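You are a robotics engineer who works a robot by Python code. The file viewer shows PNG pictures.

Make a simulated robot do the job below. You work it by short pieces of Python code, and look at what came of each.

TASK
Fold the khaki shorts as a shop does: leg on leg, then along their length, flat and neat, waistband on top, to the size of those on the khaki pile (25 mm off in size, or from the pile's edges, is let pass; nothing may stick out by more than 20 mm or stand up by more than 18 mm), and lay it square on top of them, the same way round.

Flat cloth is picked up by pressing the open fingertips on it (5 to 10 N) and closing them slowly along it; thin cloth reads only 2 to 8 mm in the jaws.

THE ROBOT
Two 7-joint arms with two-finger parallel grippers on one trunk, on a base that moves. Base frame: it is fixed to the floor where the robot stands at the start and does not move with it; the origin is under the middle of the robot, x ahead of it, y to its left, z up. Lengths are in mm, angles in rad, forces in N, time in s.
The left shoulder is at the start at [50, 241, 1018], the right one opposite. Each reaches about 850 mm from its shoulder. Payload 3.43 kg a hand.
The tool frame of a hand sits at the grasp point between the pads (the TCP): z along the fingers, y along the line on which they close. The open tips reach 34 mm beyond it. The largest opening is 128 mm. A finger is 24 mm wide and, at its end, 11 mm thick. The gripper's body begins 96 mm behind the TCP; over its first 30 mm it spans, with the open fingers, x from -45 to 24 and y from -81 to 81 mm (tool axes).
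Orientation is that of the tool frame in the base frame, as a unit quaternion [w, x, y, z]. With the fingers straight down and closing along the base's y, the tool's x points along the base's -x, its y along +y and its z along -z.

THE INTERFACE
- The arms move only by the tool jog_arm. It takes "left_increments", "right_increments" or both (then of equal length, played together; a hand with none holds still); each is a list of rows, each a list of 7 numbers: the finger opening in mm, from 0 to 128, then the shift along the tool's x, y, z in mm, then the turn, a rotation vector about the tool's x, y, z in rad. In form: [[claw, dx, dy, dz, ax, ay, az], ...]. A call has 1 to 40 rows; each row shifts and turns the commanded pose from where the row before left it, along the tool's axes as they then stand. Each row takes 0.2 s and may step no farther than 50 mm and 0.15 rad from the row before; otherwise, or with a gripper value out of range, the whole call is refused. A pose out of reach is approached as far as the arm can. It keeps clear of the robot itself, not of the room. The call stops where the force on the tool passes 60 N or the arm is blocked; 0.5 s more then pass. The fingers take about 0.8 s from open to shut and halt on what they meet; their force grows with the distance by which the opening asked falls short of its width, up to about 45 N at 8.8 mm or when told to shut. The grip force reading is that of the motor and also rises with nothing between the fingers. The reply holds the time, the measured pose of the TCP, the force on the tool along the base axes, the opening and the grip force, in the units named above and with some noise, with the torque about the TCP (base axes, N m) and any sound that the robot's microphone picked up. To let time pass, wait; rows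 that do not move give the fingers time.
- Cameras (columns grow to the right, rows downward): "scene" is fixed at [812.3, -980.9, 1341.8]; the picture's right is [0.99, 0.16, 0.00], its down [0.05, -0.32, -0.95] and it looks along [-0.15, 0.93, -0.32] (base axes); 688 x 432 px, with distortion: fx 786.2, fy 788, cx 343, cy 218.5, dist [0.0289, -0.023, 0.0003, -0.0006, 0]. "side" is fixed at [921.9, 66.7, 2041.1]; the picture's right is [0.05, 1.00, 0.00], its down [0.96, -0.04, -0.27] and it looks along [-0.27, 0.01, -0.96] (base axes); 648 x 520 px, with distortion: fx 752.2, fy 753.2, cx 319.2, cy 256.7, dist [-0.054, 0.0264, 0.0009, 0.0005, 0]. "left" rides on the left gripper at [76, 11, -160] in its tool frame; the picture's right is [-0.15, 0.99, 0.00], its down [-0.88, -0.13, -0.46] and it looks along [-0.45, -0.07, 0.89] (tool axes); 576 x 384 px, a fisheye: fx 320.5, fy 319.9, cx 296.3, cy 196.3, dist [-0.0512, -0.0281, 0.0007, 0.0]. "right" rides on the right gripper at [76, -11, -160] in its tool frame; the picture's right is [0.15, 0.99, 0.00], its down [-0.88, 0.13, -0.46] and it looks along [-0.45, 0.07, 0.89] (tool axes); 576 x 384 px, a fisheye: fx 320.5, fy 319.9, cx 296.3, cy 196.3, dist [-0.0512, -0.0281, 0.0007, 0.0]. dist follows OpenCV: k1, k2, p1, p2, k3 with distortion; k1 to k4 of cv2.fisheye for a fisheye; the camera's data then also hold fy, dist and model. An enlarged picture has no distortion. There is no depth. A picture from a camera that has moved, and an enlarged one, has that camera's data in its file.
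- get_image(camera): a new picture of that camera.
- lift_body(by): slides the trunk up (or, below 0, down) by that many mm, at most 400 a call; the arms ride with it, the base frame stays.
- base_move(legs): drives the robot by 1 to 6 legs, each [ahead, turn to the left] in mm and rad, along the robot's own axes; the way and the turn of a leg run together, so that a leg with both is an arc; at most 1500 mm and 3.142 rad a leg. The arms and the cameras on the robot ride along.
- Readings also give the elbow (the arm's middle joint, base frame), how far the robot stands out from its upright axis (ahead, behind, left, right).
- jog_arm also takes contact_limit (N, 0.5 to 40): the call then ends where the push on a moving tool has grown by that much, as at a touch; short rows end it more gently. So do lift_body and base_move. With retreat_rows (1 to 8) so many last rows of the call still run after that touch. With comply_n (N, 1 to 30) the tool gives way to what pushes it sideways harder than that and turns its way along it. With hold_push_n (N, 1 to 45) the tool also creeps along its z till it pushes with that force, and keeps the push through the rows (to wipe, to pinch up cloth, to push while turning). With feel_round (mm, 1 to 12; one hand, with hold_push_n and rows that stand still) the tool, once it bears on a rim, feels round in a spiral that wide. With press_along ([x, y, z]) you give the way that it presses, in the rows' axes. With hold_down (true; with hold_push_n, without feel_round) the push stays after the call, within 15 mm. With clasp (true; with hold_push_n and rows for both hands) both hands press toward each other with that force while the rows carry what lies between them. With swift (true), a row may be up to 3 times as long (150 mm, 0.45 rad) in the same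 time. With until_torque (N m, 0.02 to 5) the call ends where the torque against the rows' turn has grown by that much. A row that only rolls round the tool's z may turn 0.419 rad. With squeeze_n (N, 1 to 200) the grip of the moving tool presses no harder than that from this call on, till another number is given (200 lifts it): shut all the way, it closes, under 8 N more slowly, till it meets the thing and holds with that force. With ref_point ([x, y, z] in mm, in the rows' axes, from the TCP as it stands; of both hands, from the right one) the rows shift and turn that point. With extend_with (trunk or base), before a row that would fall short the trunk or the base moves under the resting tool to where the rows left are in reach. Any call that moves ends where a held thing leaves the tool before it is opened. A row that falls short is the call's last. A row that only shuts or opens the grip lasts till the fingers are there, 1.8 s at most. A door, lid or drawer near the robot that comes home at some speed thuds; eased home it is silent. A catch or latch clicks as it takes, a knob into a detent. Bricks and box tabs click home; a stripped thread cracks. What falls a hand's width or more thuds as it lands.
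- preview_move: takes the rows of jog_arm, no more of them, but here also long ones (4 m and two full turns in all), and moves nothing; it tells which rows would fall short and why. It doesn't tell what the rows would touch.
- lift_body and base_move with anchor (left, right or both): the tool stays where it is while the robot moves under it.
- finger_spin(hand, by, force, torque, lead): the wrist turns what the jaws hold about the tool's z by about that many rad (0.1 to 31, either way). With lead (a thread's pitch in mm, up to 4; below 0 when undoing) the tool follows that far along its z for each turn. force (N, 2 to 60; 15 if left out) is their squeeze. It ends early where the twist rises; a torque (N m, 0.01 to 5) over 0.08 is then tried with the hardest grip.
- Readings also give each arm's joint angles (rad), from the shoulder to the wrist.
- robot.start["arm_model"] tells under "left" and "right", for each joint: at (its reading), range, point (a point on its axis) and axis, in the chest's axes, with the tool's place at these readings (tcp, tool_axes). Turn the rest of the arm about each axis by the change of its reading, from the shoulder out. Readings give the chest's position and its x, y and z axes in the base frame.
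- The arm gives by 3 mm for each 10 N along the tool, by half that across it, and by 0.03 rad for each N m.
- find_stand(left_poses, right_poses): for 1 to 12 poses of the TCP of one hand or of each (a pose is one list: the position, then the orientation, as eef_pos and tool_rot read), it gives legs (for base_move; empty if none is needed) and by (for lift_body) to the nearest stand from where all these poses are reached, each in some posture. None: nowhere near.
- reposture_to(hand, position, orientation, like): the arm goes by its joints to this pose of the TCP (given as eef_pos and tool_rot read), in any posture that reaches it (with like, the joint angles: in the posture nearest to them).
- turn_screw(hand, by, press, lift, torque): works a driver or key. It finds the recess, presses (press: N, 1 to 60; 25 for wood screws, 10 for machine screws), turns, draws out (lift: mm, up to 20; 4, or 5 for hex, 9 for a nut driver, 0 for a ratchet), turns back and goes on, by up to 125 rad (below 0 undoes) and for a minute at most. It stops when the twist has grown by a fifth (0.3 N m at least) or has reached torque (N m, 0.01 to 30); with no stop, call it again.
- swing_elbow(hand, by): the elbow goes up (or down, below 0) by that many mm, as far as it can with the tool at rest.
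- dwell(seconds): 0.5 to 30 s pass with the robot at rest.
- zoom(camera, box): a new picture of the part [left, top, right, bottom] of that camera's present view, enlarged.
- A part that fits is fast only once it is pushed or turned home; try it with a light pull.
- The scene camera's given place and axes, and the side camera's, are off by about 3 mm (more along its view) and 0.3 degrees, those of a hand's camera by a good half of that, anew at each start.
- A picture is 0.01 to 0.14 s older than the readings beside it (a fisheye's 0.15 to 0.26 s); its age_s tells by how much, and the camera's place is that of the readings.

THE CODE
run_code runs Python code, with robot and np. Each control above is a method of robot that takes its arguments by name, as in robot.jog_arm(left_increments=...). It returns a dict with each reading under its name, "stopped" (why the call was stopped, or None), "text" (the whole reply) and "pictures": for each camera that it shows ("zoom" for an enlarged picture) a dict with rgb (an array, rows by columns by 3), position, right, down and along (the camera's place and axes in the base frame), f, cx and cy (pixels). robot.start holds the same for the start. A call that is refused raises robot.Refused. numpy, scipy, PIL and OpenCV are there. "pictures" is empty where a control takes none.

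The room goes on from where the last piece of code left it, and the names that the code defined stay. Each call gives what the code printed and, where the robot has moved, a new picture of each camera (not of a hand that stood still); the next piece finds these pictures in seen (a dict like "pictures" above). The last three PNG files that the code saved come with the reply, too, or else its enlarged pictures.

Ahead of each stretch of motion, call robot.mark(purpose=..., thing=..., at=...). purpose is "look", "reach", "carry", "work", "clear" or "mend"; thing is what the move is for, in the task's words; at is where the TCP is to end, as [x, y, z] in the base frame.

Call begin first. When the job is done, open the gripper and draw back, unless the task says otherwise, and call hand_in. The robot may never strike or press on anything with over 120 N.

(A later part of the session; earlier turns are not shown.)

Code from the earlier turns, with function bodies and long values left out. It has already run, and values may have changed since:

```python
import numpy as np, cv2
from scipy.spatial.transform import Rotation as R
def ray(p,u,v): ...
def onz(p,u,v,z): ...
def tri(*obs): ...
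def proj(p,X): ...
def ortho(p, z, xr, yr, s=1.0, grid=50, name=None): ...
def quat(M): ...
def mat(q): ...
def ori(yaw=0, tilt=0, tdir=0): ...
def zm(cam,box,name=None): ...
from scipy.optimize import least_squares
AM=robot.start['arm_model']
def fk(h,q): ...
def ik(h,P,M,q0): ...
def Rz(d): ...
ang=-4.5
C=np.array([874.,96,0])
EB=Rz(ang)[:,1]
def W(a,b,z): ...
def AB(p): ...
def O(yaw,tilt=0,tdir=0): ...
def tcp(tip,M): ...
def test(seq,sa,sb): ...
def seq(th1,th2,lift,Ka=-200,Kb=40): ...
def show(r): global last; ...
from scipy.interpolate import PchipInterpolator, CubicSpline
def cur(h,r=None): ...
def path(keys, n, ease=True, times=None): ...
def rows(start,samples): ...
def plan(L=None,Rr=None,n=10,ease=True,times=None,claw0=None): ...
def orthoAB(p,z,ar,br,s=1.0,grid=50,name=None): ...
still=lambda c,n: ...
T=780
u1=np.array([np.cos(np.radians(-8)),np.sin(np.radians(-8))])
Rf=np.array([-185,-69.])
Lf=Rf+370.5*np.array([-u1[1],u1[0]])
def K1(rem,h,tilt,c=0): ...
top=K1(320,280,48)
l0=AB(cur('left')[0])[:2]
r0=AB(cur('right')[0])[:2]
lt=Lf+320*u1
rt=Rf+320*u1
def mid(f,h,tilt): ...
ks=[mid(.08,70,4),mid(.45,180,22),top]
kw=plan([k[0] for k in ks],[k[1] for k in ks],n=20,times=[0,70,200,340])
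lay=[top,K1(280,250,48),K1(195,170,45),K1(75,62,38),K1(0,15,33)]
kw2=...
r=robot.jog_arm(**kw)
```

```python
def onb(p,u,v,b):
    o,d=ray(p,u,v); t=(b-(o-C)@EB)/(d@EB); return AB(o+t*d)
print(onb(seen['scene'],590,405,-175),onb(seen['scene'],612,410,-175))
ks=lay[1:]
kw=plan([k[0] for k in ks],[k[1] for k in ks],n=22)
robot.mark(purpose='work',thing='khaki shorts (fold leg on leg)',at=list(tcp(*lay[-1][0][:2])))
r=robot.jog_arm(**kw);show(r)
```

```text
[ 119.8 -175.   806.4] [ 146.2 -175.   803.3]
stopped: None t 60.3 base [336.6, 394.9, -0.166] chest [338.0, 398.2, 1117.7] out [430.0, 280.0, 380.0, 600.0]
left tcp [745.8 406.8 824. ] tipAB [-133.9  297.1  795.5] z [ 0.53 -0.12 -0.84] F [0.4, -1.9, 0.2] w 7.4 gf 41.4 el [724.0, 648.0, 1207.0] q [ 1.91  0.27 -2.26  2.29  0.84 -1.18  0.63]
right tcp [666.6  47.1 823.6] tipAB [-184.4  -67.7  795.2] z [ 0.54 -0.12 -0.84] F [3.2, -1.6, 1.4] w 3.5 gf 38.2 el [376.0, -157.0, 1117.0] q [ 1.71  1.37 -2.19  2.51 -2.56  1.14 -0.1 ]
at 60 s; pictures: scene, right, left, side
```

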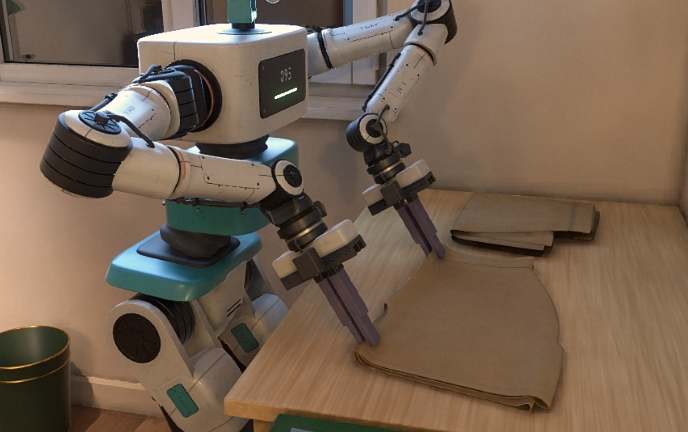

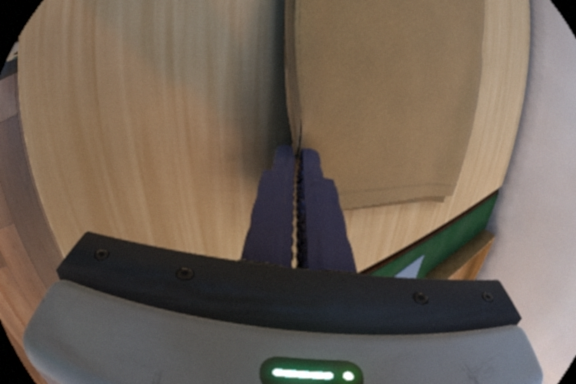

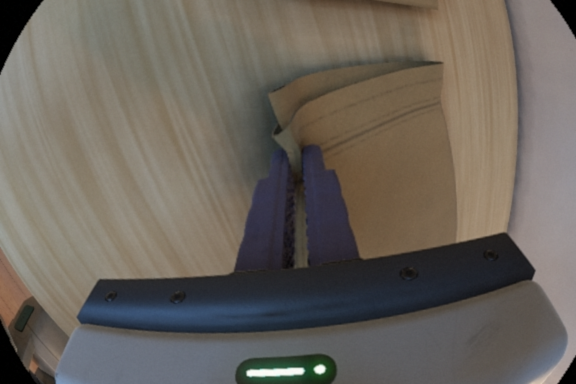

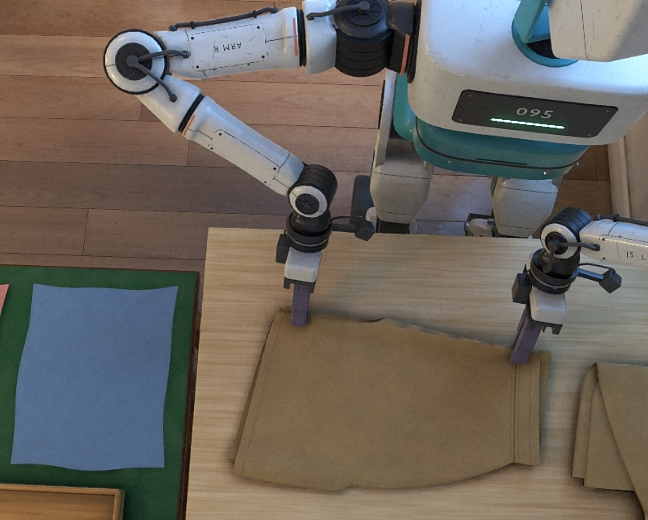

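```python
ks=[K1(-3,19,31,22),K1(-22,48,20,30),K1(-25,120,0,60)]
kw=plan([k[0] for k in ks],[k[1] for k in ks],n=11,times=[0,3.5,7,11],claw0={'left':12,'right':10})
print([round(x[0]) for x in kw['left_increments']])
pv=robot.preview_move(**kw)['text'];print(pv)
if 'every row' in pv:
    robot.mark(purpose='clear',thing='khaki shorts',at=list(tcp(*ks[-1][0][:2])))
    r=robot.jog_arm(**kw);show(r)
```

```text
[13, 15, 18, 22, 25, 28, 34, 44, 53, 58, 60]
every row is in reach
stopped: None t 63.5 base [336.6, 394.9, -0.166] chest [338.0, 398.2, 1119.1] out [460.0, 280.0, 420.0, 590.0]
left tcp [740.3 408.5 933.7] tipAB [-157.8  301.   899.7] z [ 0. -0. -1.] F [-0.8, -1.1, -0.2] w 58.1 gf 0.0 el [698.0, 694.0, 1257.0] q [ 2.09  0.42 -2.    1.91  1.97 -1.25 -0.3 ]
right tcp [660.6  47.1 934.7] tipAB [-209.1  -65.3  900.7] z [-0.01  0.01 -1.  ] F [0.5, -1.2, 0.1] w 58.5 gf 0.0 el [428.0, -143.0, 1172.0] q [ 2.01  1.17 -1.9   2.11 -1.38  1.55 -0.61]
at 64 s; pictures: scene, right, left, side
```

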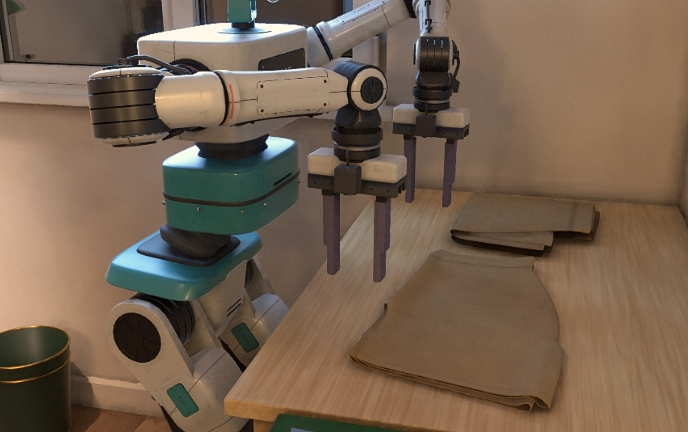

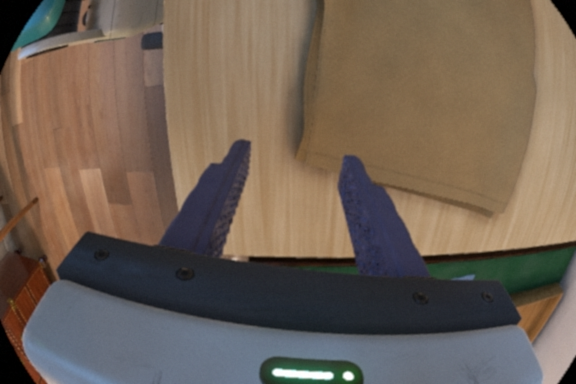

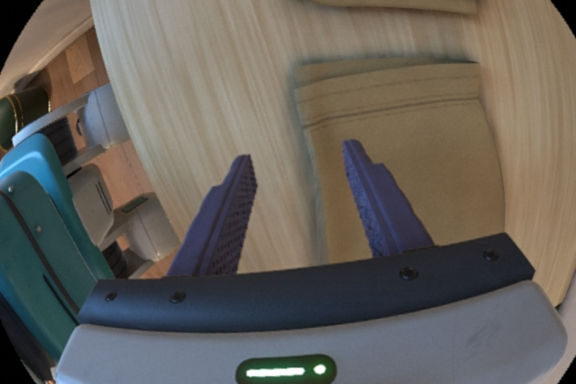

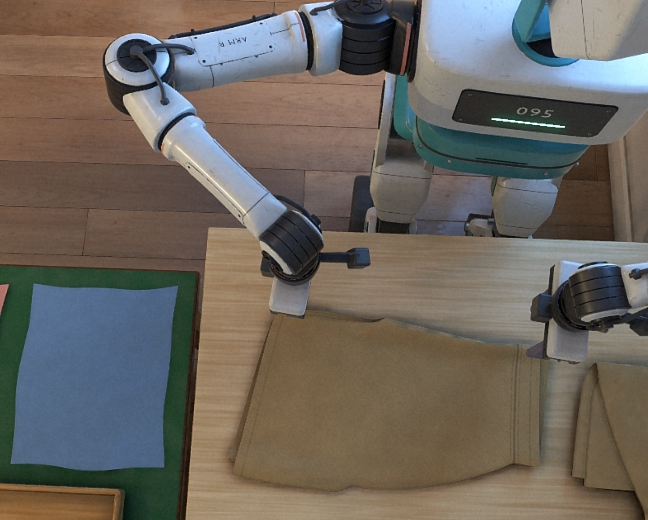

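```python
S3=dict(seen)
q1=zm('side',[215,280,565,510])
orthoAB(q1,787,(-270,130),(-200,400),1.8,name='a.png')
q2=zm('scene',[335,235,585,420],'b.png')
orthoAB(S3['left'],790,(-230,100),(250,450),3,grid=25,name='c.png')
```

```text
at 64 s; pictures: a.png, b.png, c.png
```

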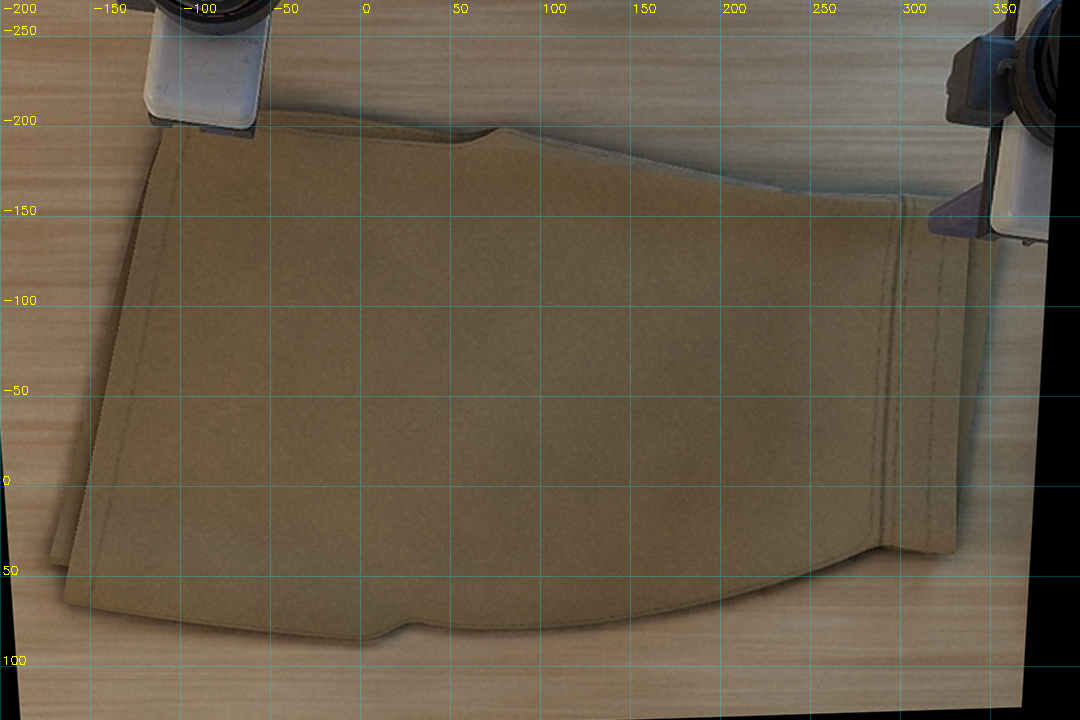

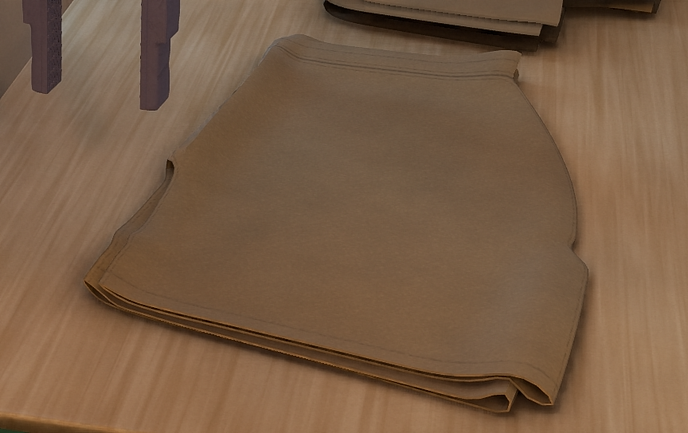

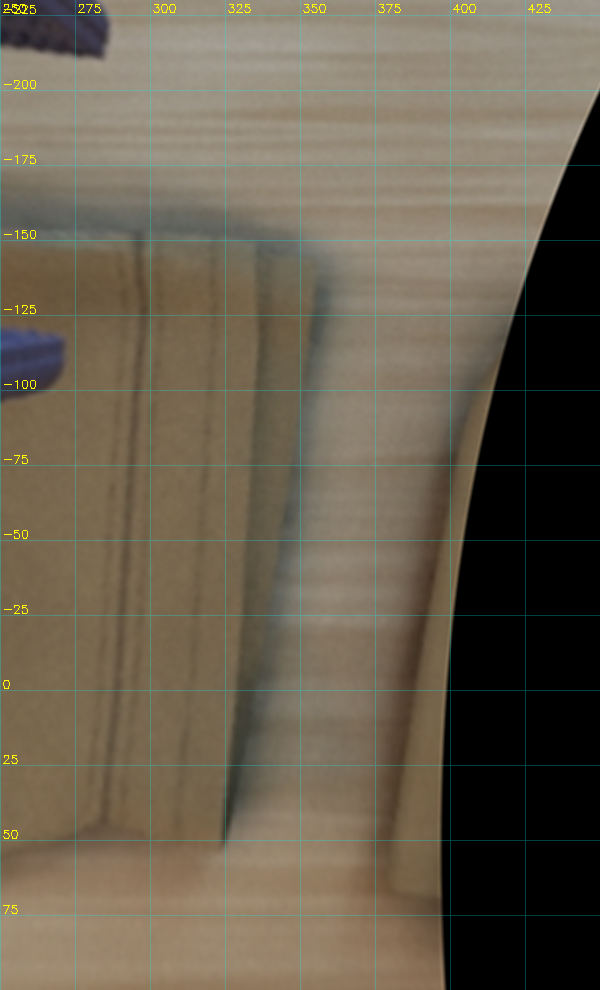

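```python
pa=-10.5
PP=np.array([np.cos(np.radians(pa)),np.sin(np.radians(pa))]);PW=np.array([-PP[1],PP[0]])
def PC(p,w,z): return W(*(p*PP+w*PW),z)
L2=[(W(-165,190,T+105),O(-50),64),(PC(-168,47,T+50),O(pa),64)]
R2=[(W(-50,5,T+105),O(-50),64),(PC(17,47,T+50),O(pa),64)]
kw=plan(L2,R2,n=16,times=[0,.55,1],claw0={'left':60,'right':60})
pv=robot.preview_move(**kw)['text'];print(pv)
if 'every row' in pv:
    robot.mark(purpose='reach',thing='khaki shorts',at=list(PC(-168,47,T+42)))
    r=robot.jog_arm(**kw);show(r)
```

```text
every row is in reach
stopped: None t 67.9 base [336.5, 394.9, -0.166] chest [338.0, 398.4, 1118.6] out [650.0, 280.0, 300.0, 390.0]
left tcp [724.  185.4 863.5] tipAB [-156.8   77.3  829.5] z [-0.01 -0.   -1.  ] F [-0.8, 1.0, 0.6] w 64.4 gf 0.0 el [703.0, 485.0, 1117.0] q [ 1.57 -0.25 -1.64  1.15  1.61 -1.51  1.3 ]
right tcp [902.9 136.7 863.3] tipAB [ 25.5  42.7 829.3] z [-0. -0. -1.] F [-0.4, -0.8, 2.0] w 64.4 gf 0.1 el [628.0, 21.0, 1133.0] q [ 1.63  0.33 -1.78  0.98 -1.42  1.45 -2.41]
at 68 s; pictures: scene, right, left, side
```

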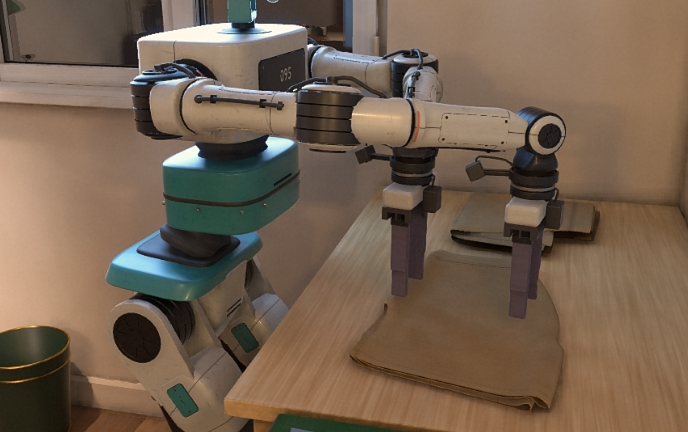

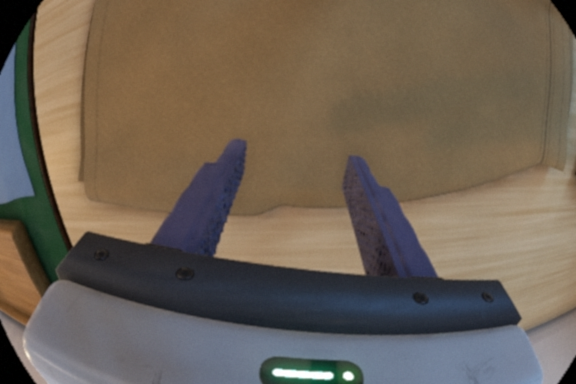

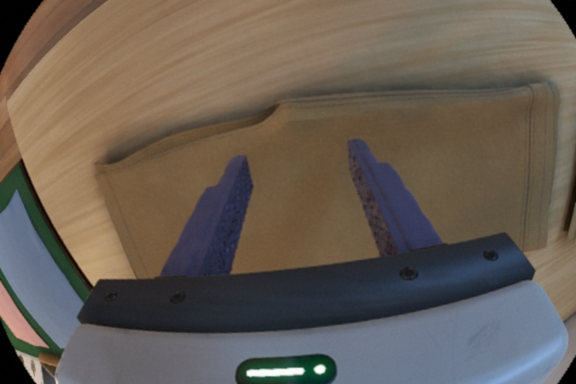

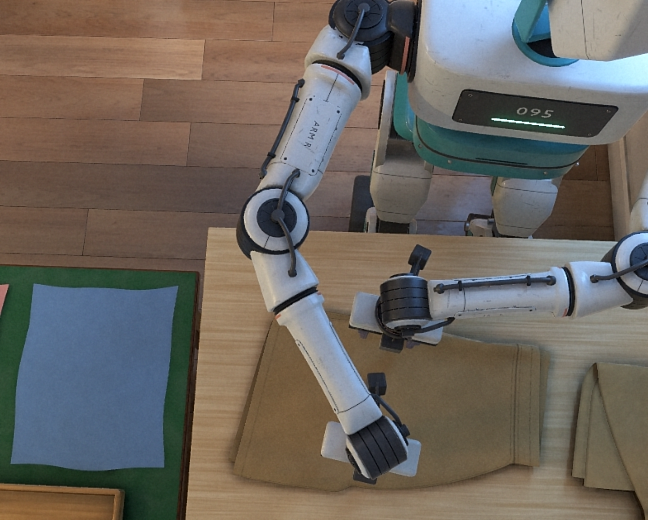

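```python
S4=dict(seen)
def toF(p,org,a):
    q=dict(p);Rm=Rz(-a)
    q['position']=Rm@(np.array(p['position'])-org)
    for k in ('right','down','along'): q[k]=Rm@np.array(p[k])
    return q
ortho(toF(S4['left'],C,ang+pa),789,(-260,-20),(-190,360),2,grid=25,name='a.png')
ortho(toF(S4['right'],C,ang+pa),789,(-110,130),(-190,360),2,grid=25,name='b.png')
ortho(toF(zm('side',[215,280,565,510]),C,ang+pa),789,(-260,130),(-190,360),2,grid=25,name='c.png')
# pile frame
PA=-8.7;P0=np.array([782,534,0.]);ED=Rz(PA)[:,0];EL=Rz(PA)[:,1]
def PL(d,l,z): return P0+d*ED+l*EL+np.array([0,0,z])
def PLc(p): d=np.array(p,float)-P0; return np.array([d@ED,d@EL,d[2]]).round(1)
def OP(tilt): return ori(PA-90,tilt,PA)
def ikq3(h,tip,M,H,q3,q0,B=np.array([338,398,1118.])):
    Hb=Rz(H);P=Hb.T@(tcp(tip,M)-B);Mm=Hb.T@M;rg=np.array(AM[h]['range'])
    def f(q):
        p,m,_=fk(h,q);return np.r_[p-P,300*R.from_matrix(m@Mm.T).as_rotvec(),30*(q[2]-q3)]
    s=least_squares(f,np.clip(q0,rg[:,0]+.01,rg[:,1]-.01),bounds=(rg[:,0],rg[:,1]));pts=fk(h,s.x)[2]
    return s.x.round(2),round(np.linalg.norm(s.fun[:6]),1),(Hb@pts[3]+B).round(),round(np.linalg.norm(pts[5]-pts[1]))
for H in (15,20):
  for q3 in (-1.6,-2.0,-2.5):
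    print(H,q3,'top',ikq3('left',PL(325,234,1075),OP(70),H,q3,[1.7,.4,q3,.9,1.3,-.6,-1.2]),'end',ikq3('left',PL(25,234,820),OP(28),H,q3,[1.7,.8,q3,1.7,1.3,-.9,-1.]))
  print(' right',ikq3('right',PL(325,49,1075),OP(70),H,-2,[2,0,-2,.9,-1.9,1,0]),ikq3('right',PL(25,49,820),OP(28),H,-2,[2,-.2,-2,1.5,-1.7,1.3,.8]))
```

```text
15 -1.6 top (array([ 1.67,  0.33, -1.6 ,  0.81,  1.49, -0.42, -1.41]), np.float64(0.0), array([ 591.,  799., 1147.]), 577) end (array([ 1.45,  0.93, -1.6 ,  1.76,  1.25, -1.02, -1.08]), np.float64(0.0), array([ 455.,  924., 1093.]), 420)
15 -2.0 top (array([ 1.82,  0.29, -2.  ,  0.81,  1.89, -0.27, -1.46]), np.float64(0.0), array([ 590.,  790., 1184.]), 577) end (array([ 1.75,  0.89, -2.  ,  1.76,  1.37, -0.83, -1.02]), np.float64(0.0), array([ 465.,  919., 1147.]), 420)
15 -2.5 top (array([ 1.96,  0.2 , -2.43,  0.81,  2.86, -0.14, -2.05]), np.float64(0.6), array([ 592.,  765., 1219.]), 577) end (array([ 2.08,  0.7 , -2.5 ,  1.76,  1.58, -0.52, -0.97]), np.float64(0.0), array([ 489.,  885., 1224.]), 420)
 right (array([ 1.86, -0.12, -2.  ,  0.86, -2.29,  1.26,  0.04]), np.float64(0.0), array([ 719.,  308., 1199.]), 571) (array([ 1.79, -0.17, -2.  ,  1.43, -1.74,  1.35,  0.48]), np.float64(0.0), array([ 718.,  322., 1174.]), 487)
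20 -1.6 top (array([ 1.66,  0.11, -1.6 ,  0.55,  1.78, -0.42, -1.73]), np.float64(0.0), array([ 588.,  761., 1146.]), 598) end (array([ 1.46,  0.79, -1.6 ,  1.66,  1.28, -1.02, -1.13]), np.float64(0.0), array([ 449.,  914., 1091.]), 441)
20 -2.0 top (array([ 1.77,  0.09, -2.  ,  0.55,  2.3 , -0.32, -1.87]), np.float64(0.0), array([ 587.,  754., 1170.]), 598) end (array([ 1.74,  0.74, -2.  ,  1.66,  1.43, -0.81, -1.07]), np.float64(0.0), array([ 460.,  907., 1151.]), 441)
20 -2.5 top (array([ 1.85,  0.04, -2.34,  0.56,  2.86, -0.27, -2.11]), np.float64(1.4), array([ 588.,  742., 1189.]), 597) end (array([ 2.06,  0.53, -2.5 ,  1.66,  1.74, -0.47, -1.08]), np.float64(0.0), array([ 486.,  865., 1231.]), 441)
 right (array([ 1.89,  0.03, -2.  ,  1.03, -2.32,  1.34,  0.1 ]), np.float64(0.0), array([ 744.,  297., 1208.]), 551) (array([ 1.79, -0.06, -2.  ,  1.52, -1.77,  1.38,  0.55]), np.float64(0.0), array([ 740.,  326., 1176.]), 469)
at 68 s; pictures: a.png, b.png, c.png
```

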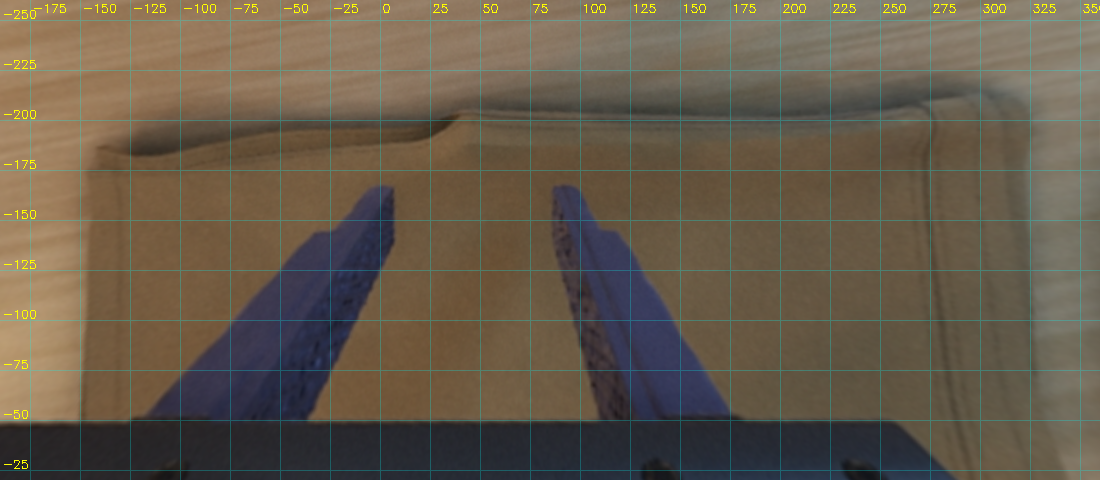

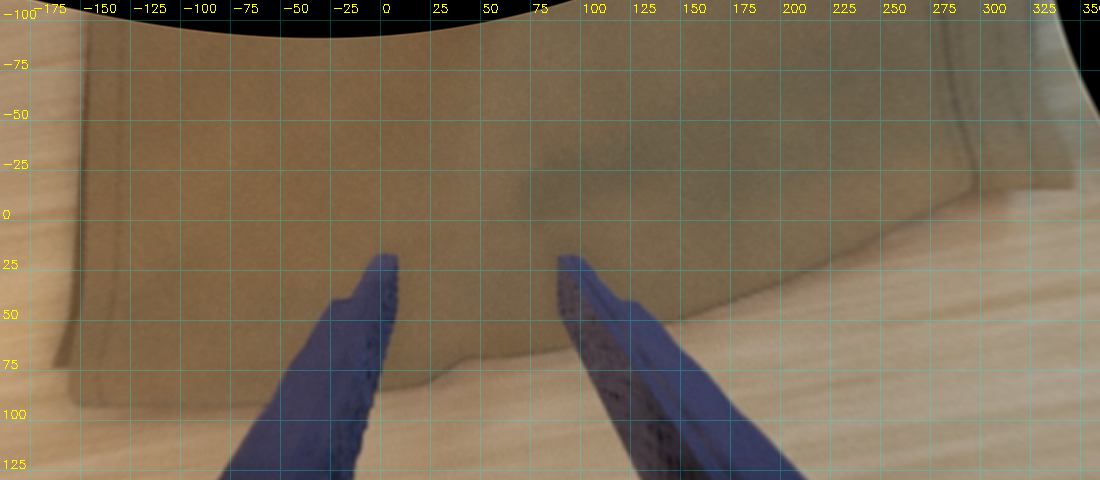

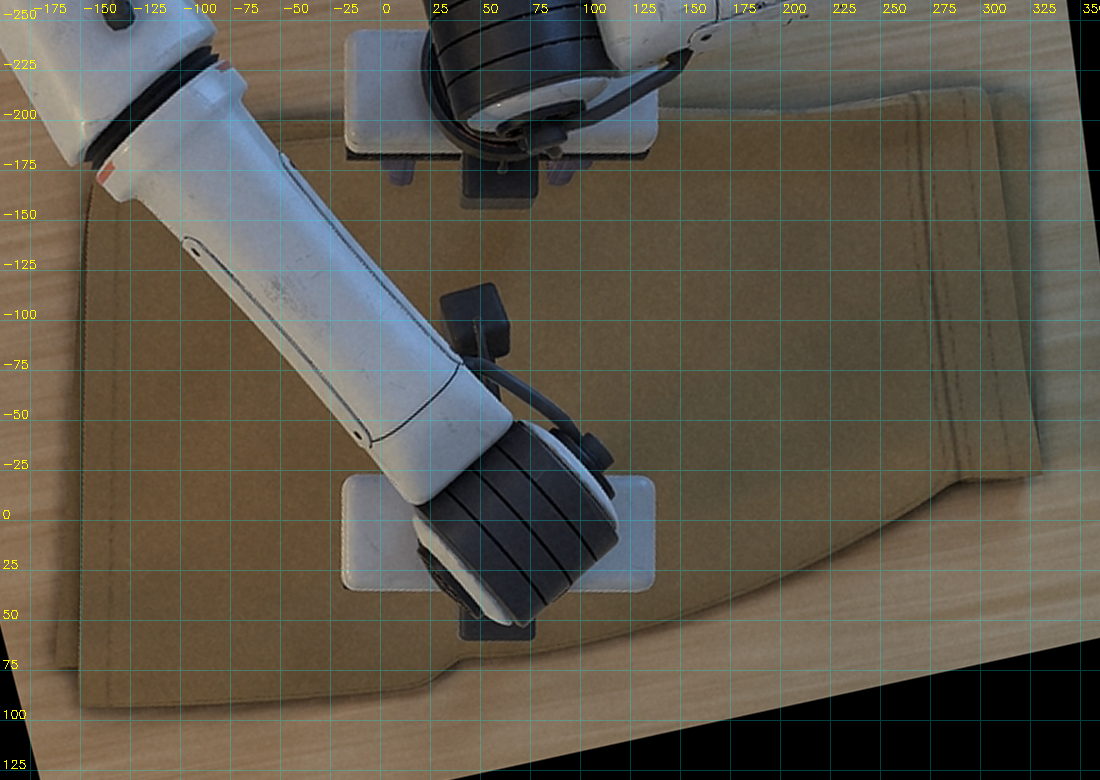

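```python
kw=plan([(PC(-167,46,793),O(pa),64)],[(PC(17,46,793),O(pa),64)],n=4)
r=robot.jog_arm(**kw);show(r)
robot.mark(purpose='work',thing='khaki shorts (fold along their length)',at=list(PC(-167,46,820)))
r=robot.jog_arm(left_increments=still(64,9),right_increments=still(64,9),hold_push_n=8.5);show(r)
if r['left_contact_force'][2]>6 and r['right_contact_force'][2]>6:
    n=10
    rw=[[float(64*(1-(i+1)/n)),0,0,0,0,0,0] for i in range(n)]
    r=robot.jog_arm(left_increments=rw,right_increments=rw,hold_push_n=8.5);show(r)
```

```text
stopped: None t 69.6 base [336.6, 394.9, -0.166] chest [337.9, 398.3, 1116.8] out [650.0, 280.0, 300.0, 390.0]
left tcp [723.9 183.9 827.2] tipAB [-156.5   75.9  793.2] z [ 0.  0. -1.] F [-1.1, -1.0, 1.7] w 60.5 gf 0.1 el [701.0, 481.0, 1101.0] q [ 1.53 -0.26 -1.7   1.13  1.58 -1.44  1.3 ]
right tcp [902.2 135.9 827.1] tipAB [ 24.9  41.9 793.1] z [-0. -0. -1.] F [0.4, -1.0, 1.2] w 64.4 gf 0.1 el [629.0, 22.0, 1114.0] q [ 1.58  0.33 -1.79  0.97 -1.44  1.4  -2.42]
stopped: None t 72.0 base [336.6, 394.9, -0.166] chest [337.0, 398.7, 1116.8] out [650.0, 280.0, 300.0, 390.0]
left tcp [723.7 183.8 819.6] tipAB [-156.5   75.7  785.6] z [ 0.01 -0.   -1.  ] F [-0.6, -0.7, 7.7] w 63.2 gf 0.0 el [700.0, 480.0, 1096.0] q [ 1.51 -0.26 -1.71  1.12  1.57 -1.43  1.3 ]
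right tcp [902.3 136.6 818.5] tipAB [ 25.2  42.7 784.5] z [ 0.01 -0.   -1.  ] F [-0.5, -0.6, 8.1] w 61.2 gf 1.3 el [629.0, 22.0, 1109.0] q [ 1.56  0.33 -1.79  0.97 -1.45  1.37 -2.42]
stopped: None t 76.9 base [336.6, 394.9, -0.166] chest [336.9, 398.9, 1116.8] out [650.0, 280.0, 300.0, 390.0]
left tcp [724.3 184.1 819.8] tipAB [-155.9   76.3  785.8] z [ 0.01  0.01 -1.  ] F [-0.5, 1.2, 9.7] w 11.3 gf 42.0 el [699.0, 479.0, 1096.0] q [ 1.51 -0.27 -1.71  1.12  1.57 -1.44  1.3 ]
right tcp [902.1 136.5 818.6] tipAB [ 25.   42.5 784.6] z [ 0.01 -0.   -1.  ] F [-0.4, -0.6, 7.6] w 10.5 gf 41.8 el [629.0, 22.0, 1109.0] q [ 1.56  0.33 -1.79  0.97 -1.46  1.38 -2.42]
at 77 s; pictures: scene, right, left, side
```

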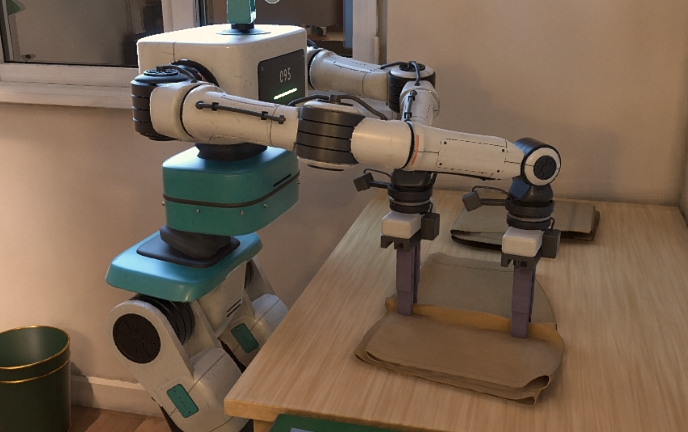

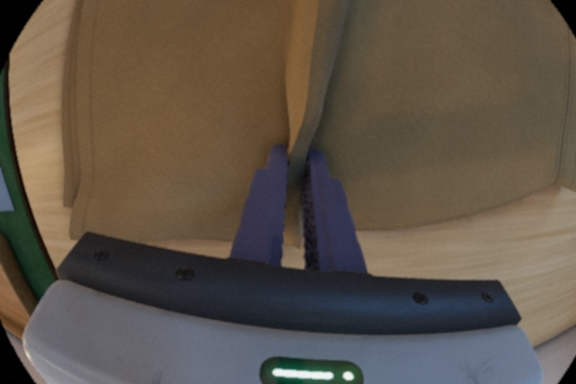

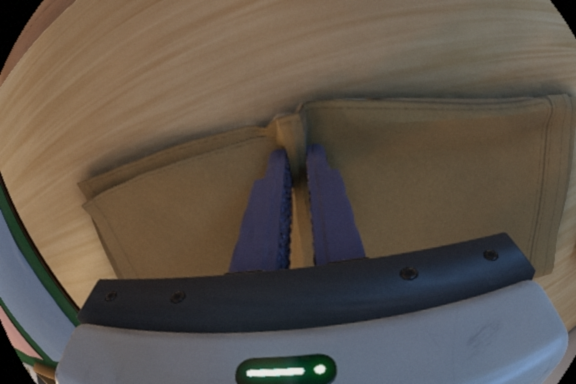

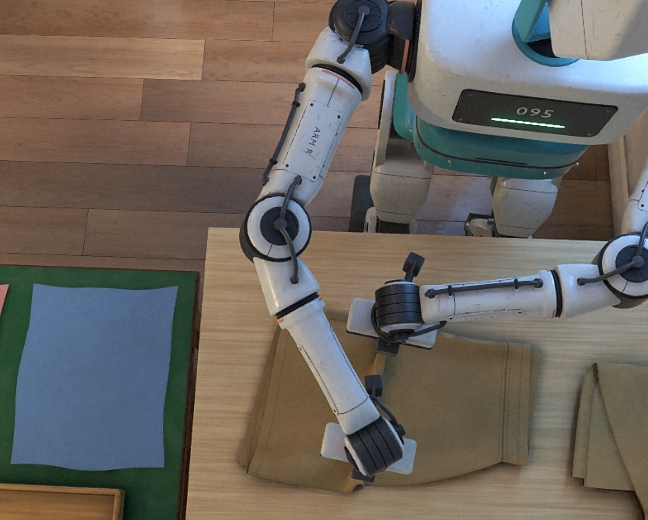

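```python
S5=dict(seen)
ortho(toF(zm('side',[215,280,565,510]),C,ang+pa),789,(-260,130),(-190,360),2,grid=25,name='a.png')
zm('scene',[340,270,580,420],'b.png')
zm('left',[60,60,380,280],'c.png')
```

```text
at 77 s; pictures: a.png, b.png, c.png
```

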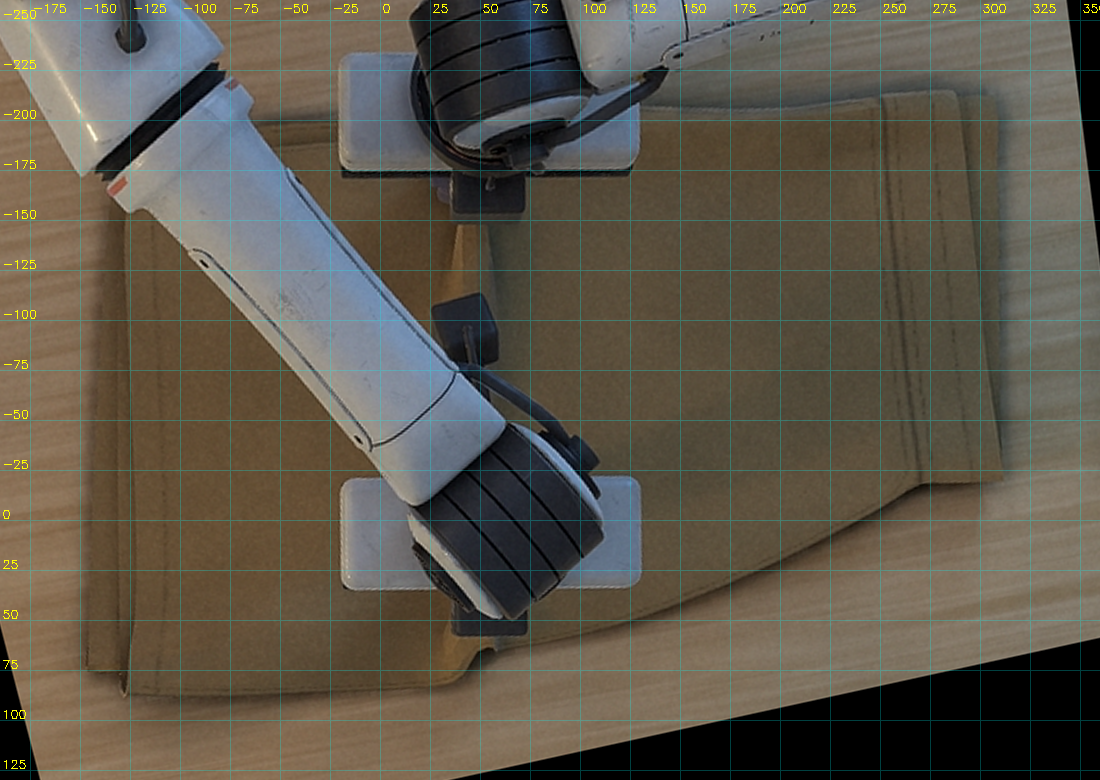

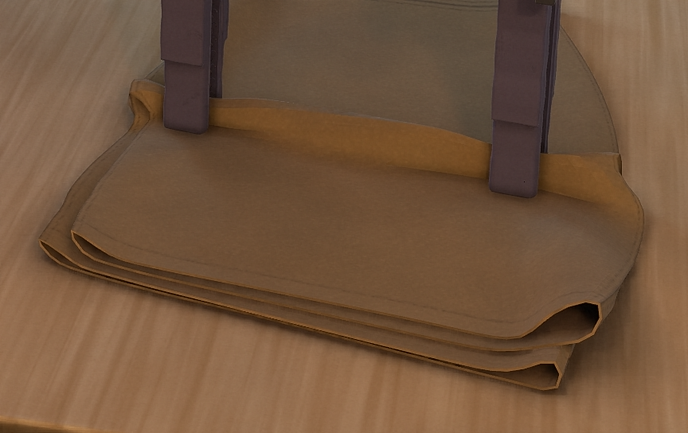

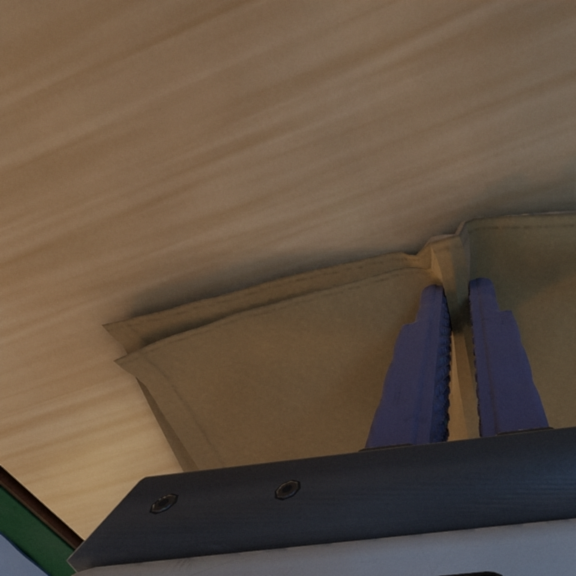

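```python
tl,tr=cur('left')[0],cur('right')[0]
half=np.linalg.norm((tl-tr)[:2])/2;m0=(tl+tr)/2;print(half,m0,np.degrees(np.arctan2(*(tl-tr)[1::-1]))-90)
def pair(x,y,z,psi,tilt,c=0):
    e=Rz(psi)[:,1];M=ori(psi-90,tilt,psi);m=np.array([x,y,z],float)
    return (m+half*e,M,c),(m-half*e,M,c)
def pairpath(keys,n,ease=True,times=None):
    Kk=np.array(keys,float)
    d=np.r_[0,np.cumsum(np.linalg.norm(np.diff(Kk[:,:5]*[1,1,1,3.5,2.5],axis=0),axis=1))] if times is None else np.array(times,float)
    d/=d[-1];s=np.arange(1,n+1)/n
    if ease:
        e=0.2;v=1/(1-e);s=np.clip(np.where(s<e,v*s*s/(2*e),np.where(s>1-e,1-v*(1-s)**2/(2*e),v*(s-e/2))),0,1)
    S=[pair(*k) for k in PchipInterpolator(d,Kk)(s)]
    return [a for a,b in S],[b for a,b in S]
def pplan(keys,n,**k):
    a,b=pairpath(keys,n,**k);return dict(left_increments=rows(cur('left'),a),right_increments=rows(cur('right'),b))
dH=25.5;B0=np.array([337,396,0.])
hv=B0+Rz(-dH)@(PL(325,140.5,1078)-B0);print(hv)
carry=[(m0[0],m0[1],m0[2],75,0),(816,170,T+75,75,0),(830,215,T+190,68,8),(880,260,T+280,40,28),(1010,275,T+298,0,52),(hv[0],hv[1],hv[2],PA-dH,70)]
print(robot.preview_move(**pplan(carry,36))['text'])
robot.mark(purpose='work',thing='khaki shorts (fold along their length)',at=list(tcp(*pair(*carry[-1])[0][:2])))
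r=robot.jog_arm(**pplan(carry[:2],7));show(r)
zm('scene',[340,230,580,420],'b.png');
```

```text
92.04882994684304 [813.41116424 160.34138007 785.20095157] 74.92874598563014
[1145.83488412  262.50705404 1078.        ]
every row is in reach
stopped: None t 78.8 base [336.5, 394.9, -0.166] chest [338.0, 398.2, 1118.1] out [650.0, 280.0, 300.0, 390.0]
left tcp [726.9 193.7 885.1] tipAB [-154.3   85.7  851.1] z [-0. -0. -1.] F [-0.5, 0.1, -0.4] w 10.9 gf 41.4 el [707.0, 494.0, 1133.0] q [ 1.62 -0.22 -1.62  1.19  1.64 -1.52  1.31]
right tcp [904.6 145.8 884.4] tipAB [ 26.5  52.1 850.4] z [-0.  0. -1.] F [0.0, -0.3, -1.2] w 10.5 gf 41.0 el [630.0, 26.0, 1141.0] q [ 1.66  0.32 -1.75  0.97 -1.41  1.49 -2.4 ]
at 79 s; pictures: scene, right, left, side, b.png
```

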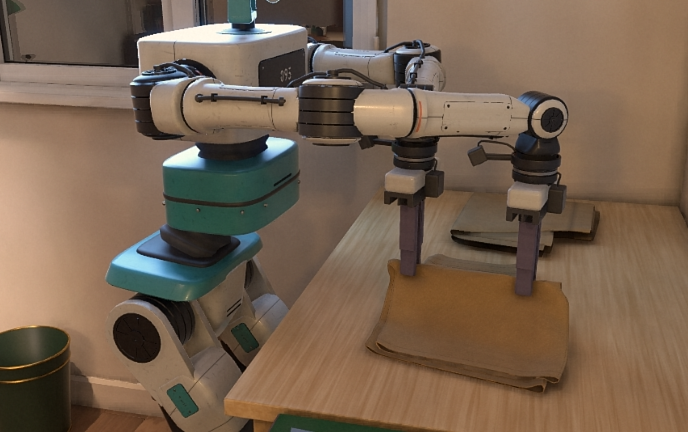

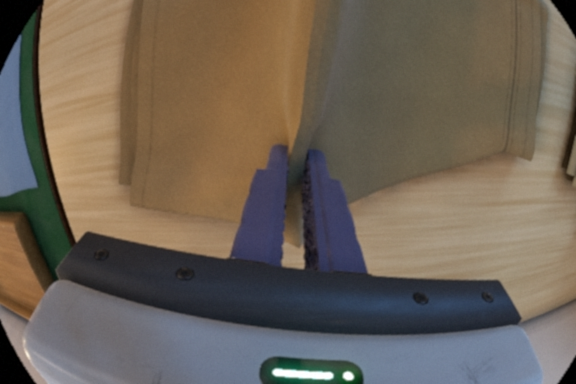

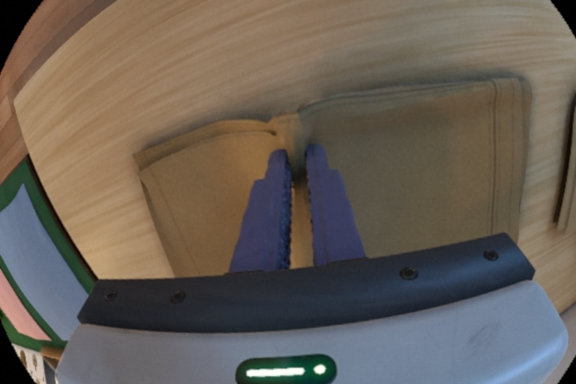

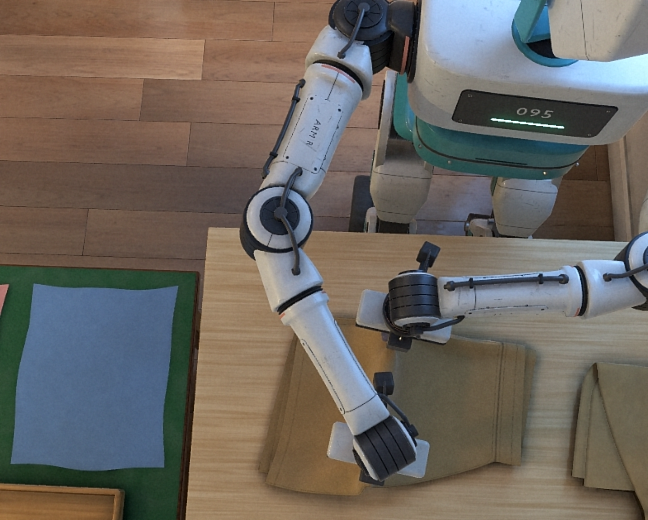

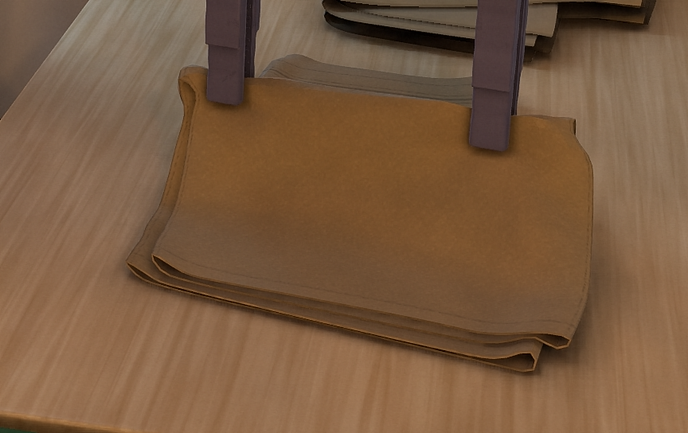

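```python
tl,tr=cur('left')[0],cur('right')[0];m=(tl+tr)/2
keys=[(m[0],m[1],m[2],75,0)]+carry[2:]
kw=pplan(keys,32)
pv=robot.preview_move(**kw)['text'];print(pv)
if 'every row' in pv:
    r=robot.jog_arm(**kw);show(r)
    zm('scene',[440,100,688,420],'b.png');
```

```text
every row is in reach
stopped: None t 85.7 base [336.6, 394.9, -0.166] chest [338.3, 398.2, 1118.3] out [870.0, 280.0, 370.0, 300.0]
left tcp [1172.2  355.7 1088.4] tipAB [ 304.6  266.5 1076.5] z [ 0.77 -0.53 -0.35] F [-1.4, -2.5, -1.9] w 6.6 gf 31.8 el [735.0, 640.0, 1161.0] q [ 1.72  0.27 -1.74  0.74  1.69 -0.38 -1.49]
right tcp [1068.7  203.7 1089.7] tipAB [ 213.3  106.8 1077.9] z [ 0.78 -0.53 -0.35] F [2.5, 2.0, -0.2] w 6.2 gf 34.5 el [649.0, 143.0, 1191.0] q [ 1.83 -0.07 -1.9   0.88 -2.38  1.31  0.  ]
at 86 s; pictures: scene, right, left, side, b.png
```

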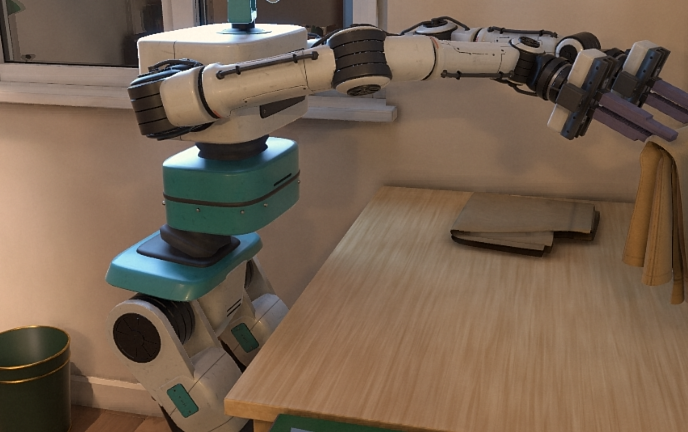

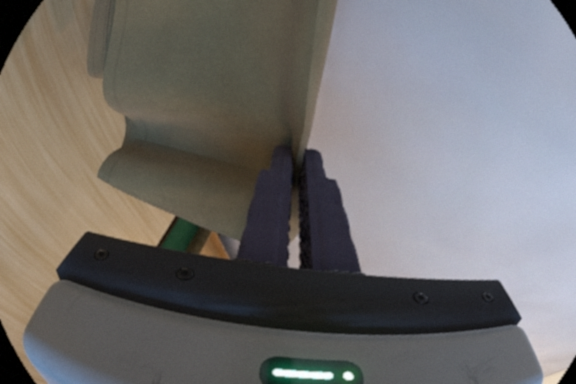

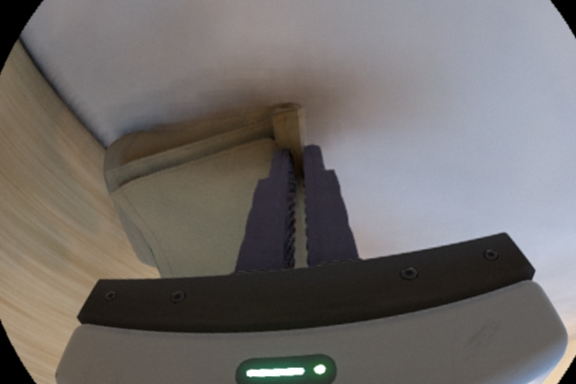

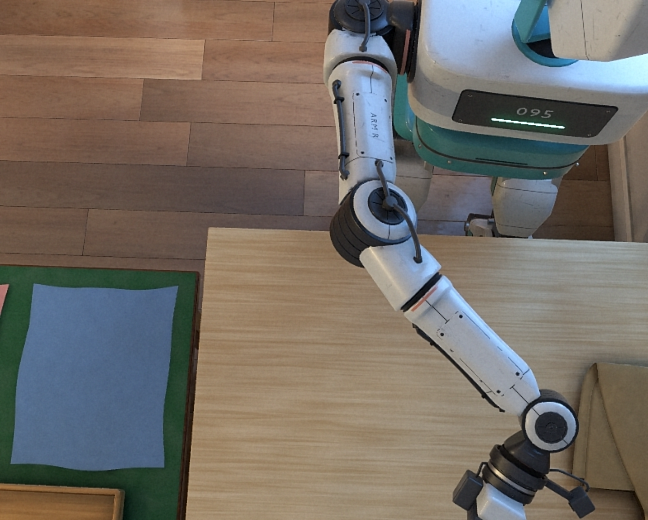

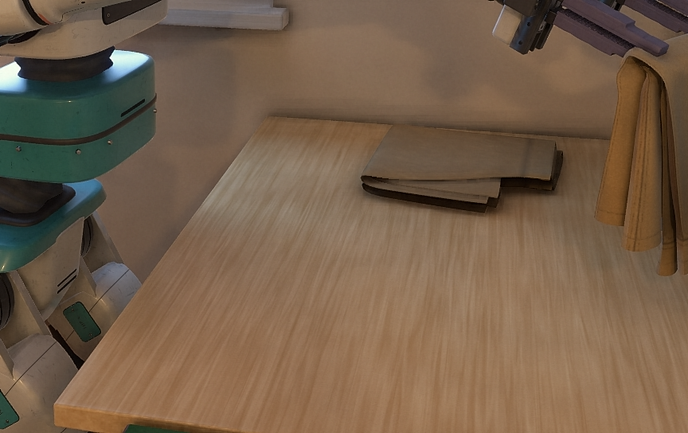

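```python
S6=dict(seen)
zm('scene',[600,110,688,320],'a.png')
zm('left',[80,60,340,290],'b.png')
zm('right',[70,0,370,260],'c.png')
```

```text
at 87 s; pictures: a.png, b.png, c.png
```

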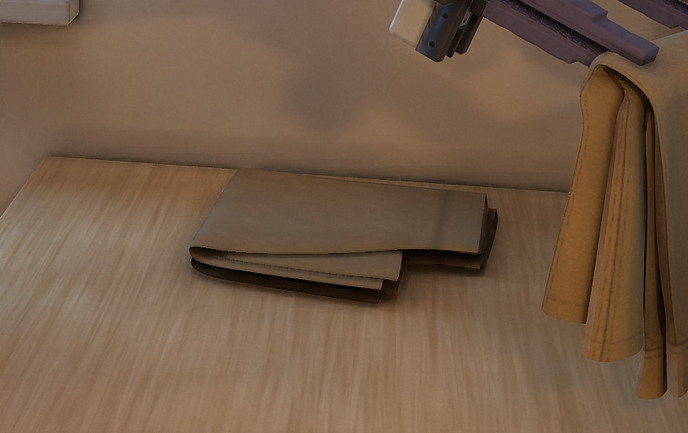

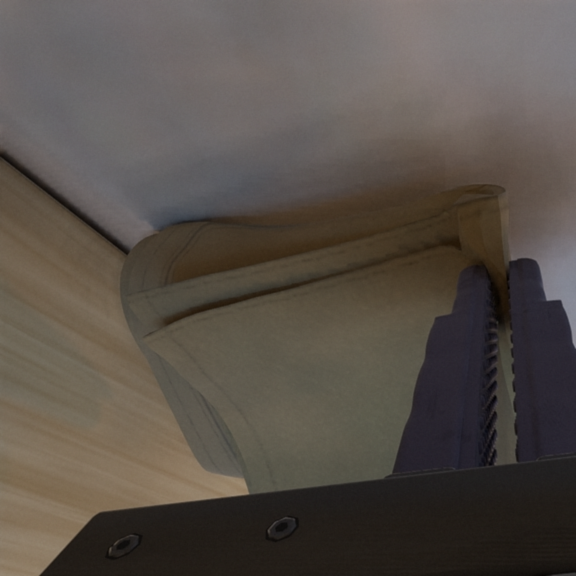

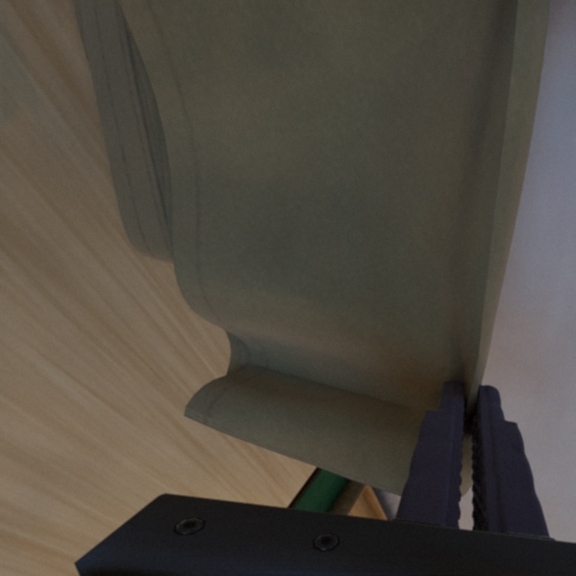

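```python
def ony(p,u,v,y):
    o,d=ray(p,u,v);return (o+d*(y-o[1])/d[1]).round()
w=ony(S6['scene'],678,303,215);print(w,ony(S6['scene'],633,266,140),ony(S6['scene'],655,286,150))
if w[2]>808:
    robot.mark(purpose='carry',thing='khaki shorts',at=list(tcp(PL(19,232.5,822),OP(30))))
    r=robot.base_move(legs=[[0,float(np.radians(dH))]]);show(r)
    print(PLc(cur('left')[0]),PLc(cur('right')[0]))
    zm('scene',[500,60,688,260],'a.png');
```

```text
[1150.  215.  819.] [1060.  140.  906.] [1097.  150.  872.]
stopped: None t 88.9 base [337.7, 398.9, 0.278] chest [338.2, 398.6, 1118.3] out [870.0, 280.0, 370.0, 300.0]
left tcp [1108.8  720.1 1088.8] tipAB [ 216.9  638.3 1076.9] z [ 0.93 -0.14 -0.35] F [0.1, -2.6, -2.4] w 6.6 gf 31.5 el [592.0, 788.0, 1161.0] q [ 1.72  0.27 -1.74  0.74  1.68 -0.38 -1.49]
right tcp [1081.2  538.1 1089.8] tipAB [ 203.7  454.7 1078. ] z [ 0.93 -0.14 -0.35] F [1.0, 2.6, -0.4] w 6.2 gf 34.1 el [729.0, 302.0, 1191.0] q [ 1.83 -0.07 -1.9   0.88 -2.38  1.31  0.  ]
[ 326.7  233.4 1076.9] [ 327.    49.3 1078. ]
at 89 s; pictures: scene, right, left, side, a.png
```

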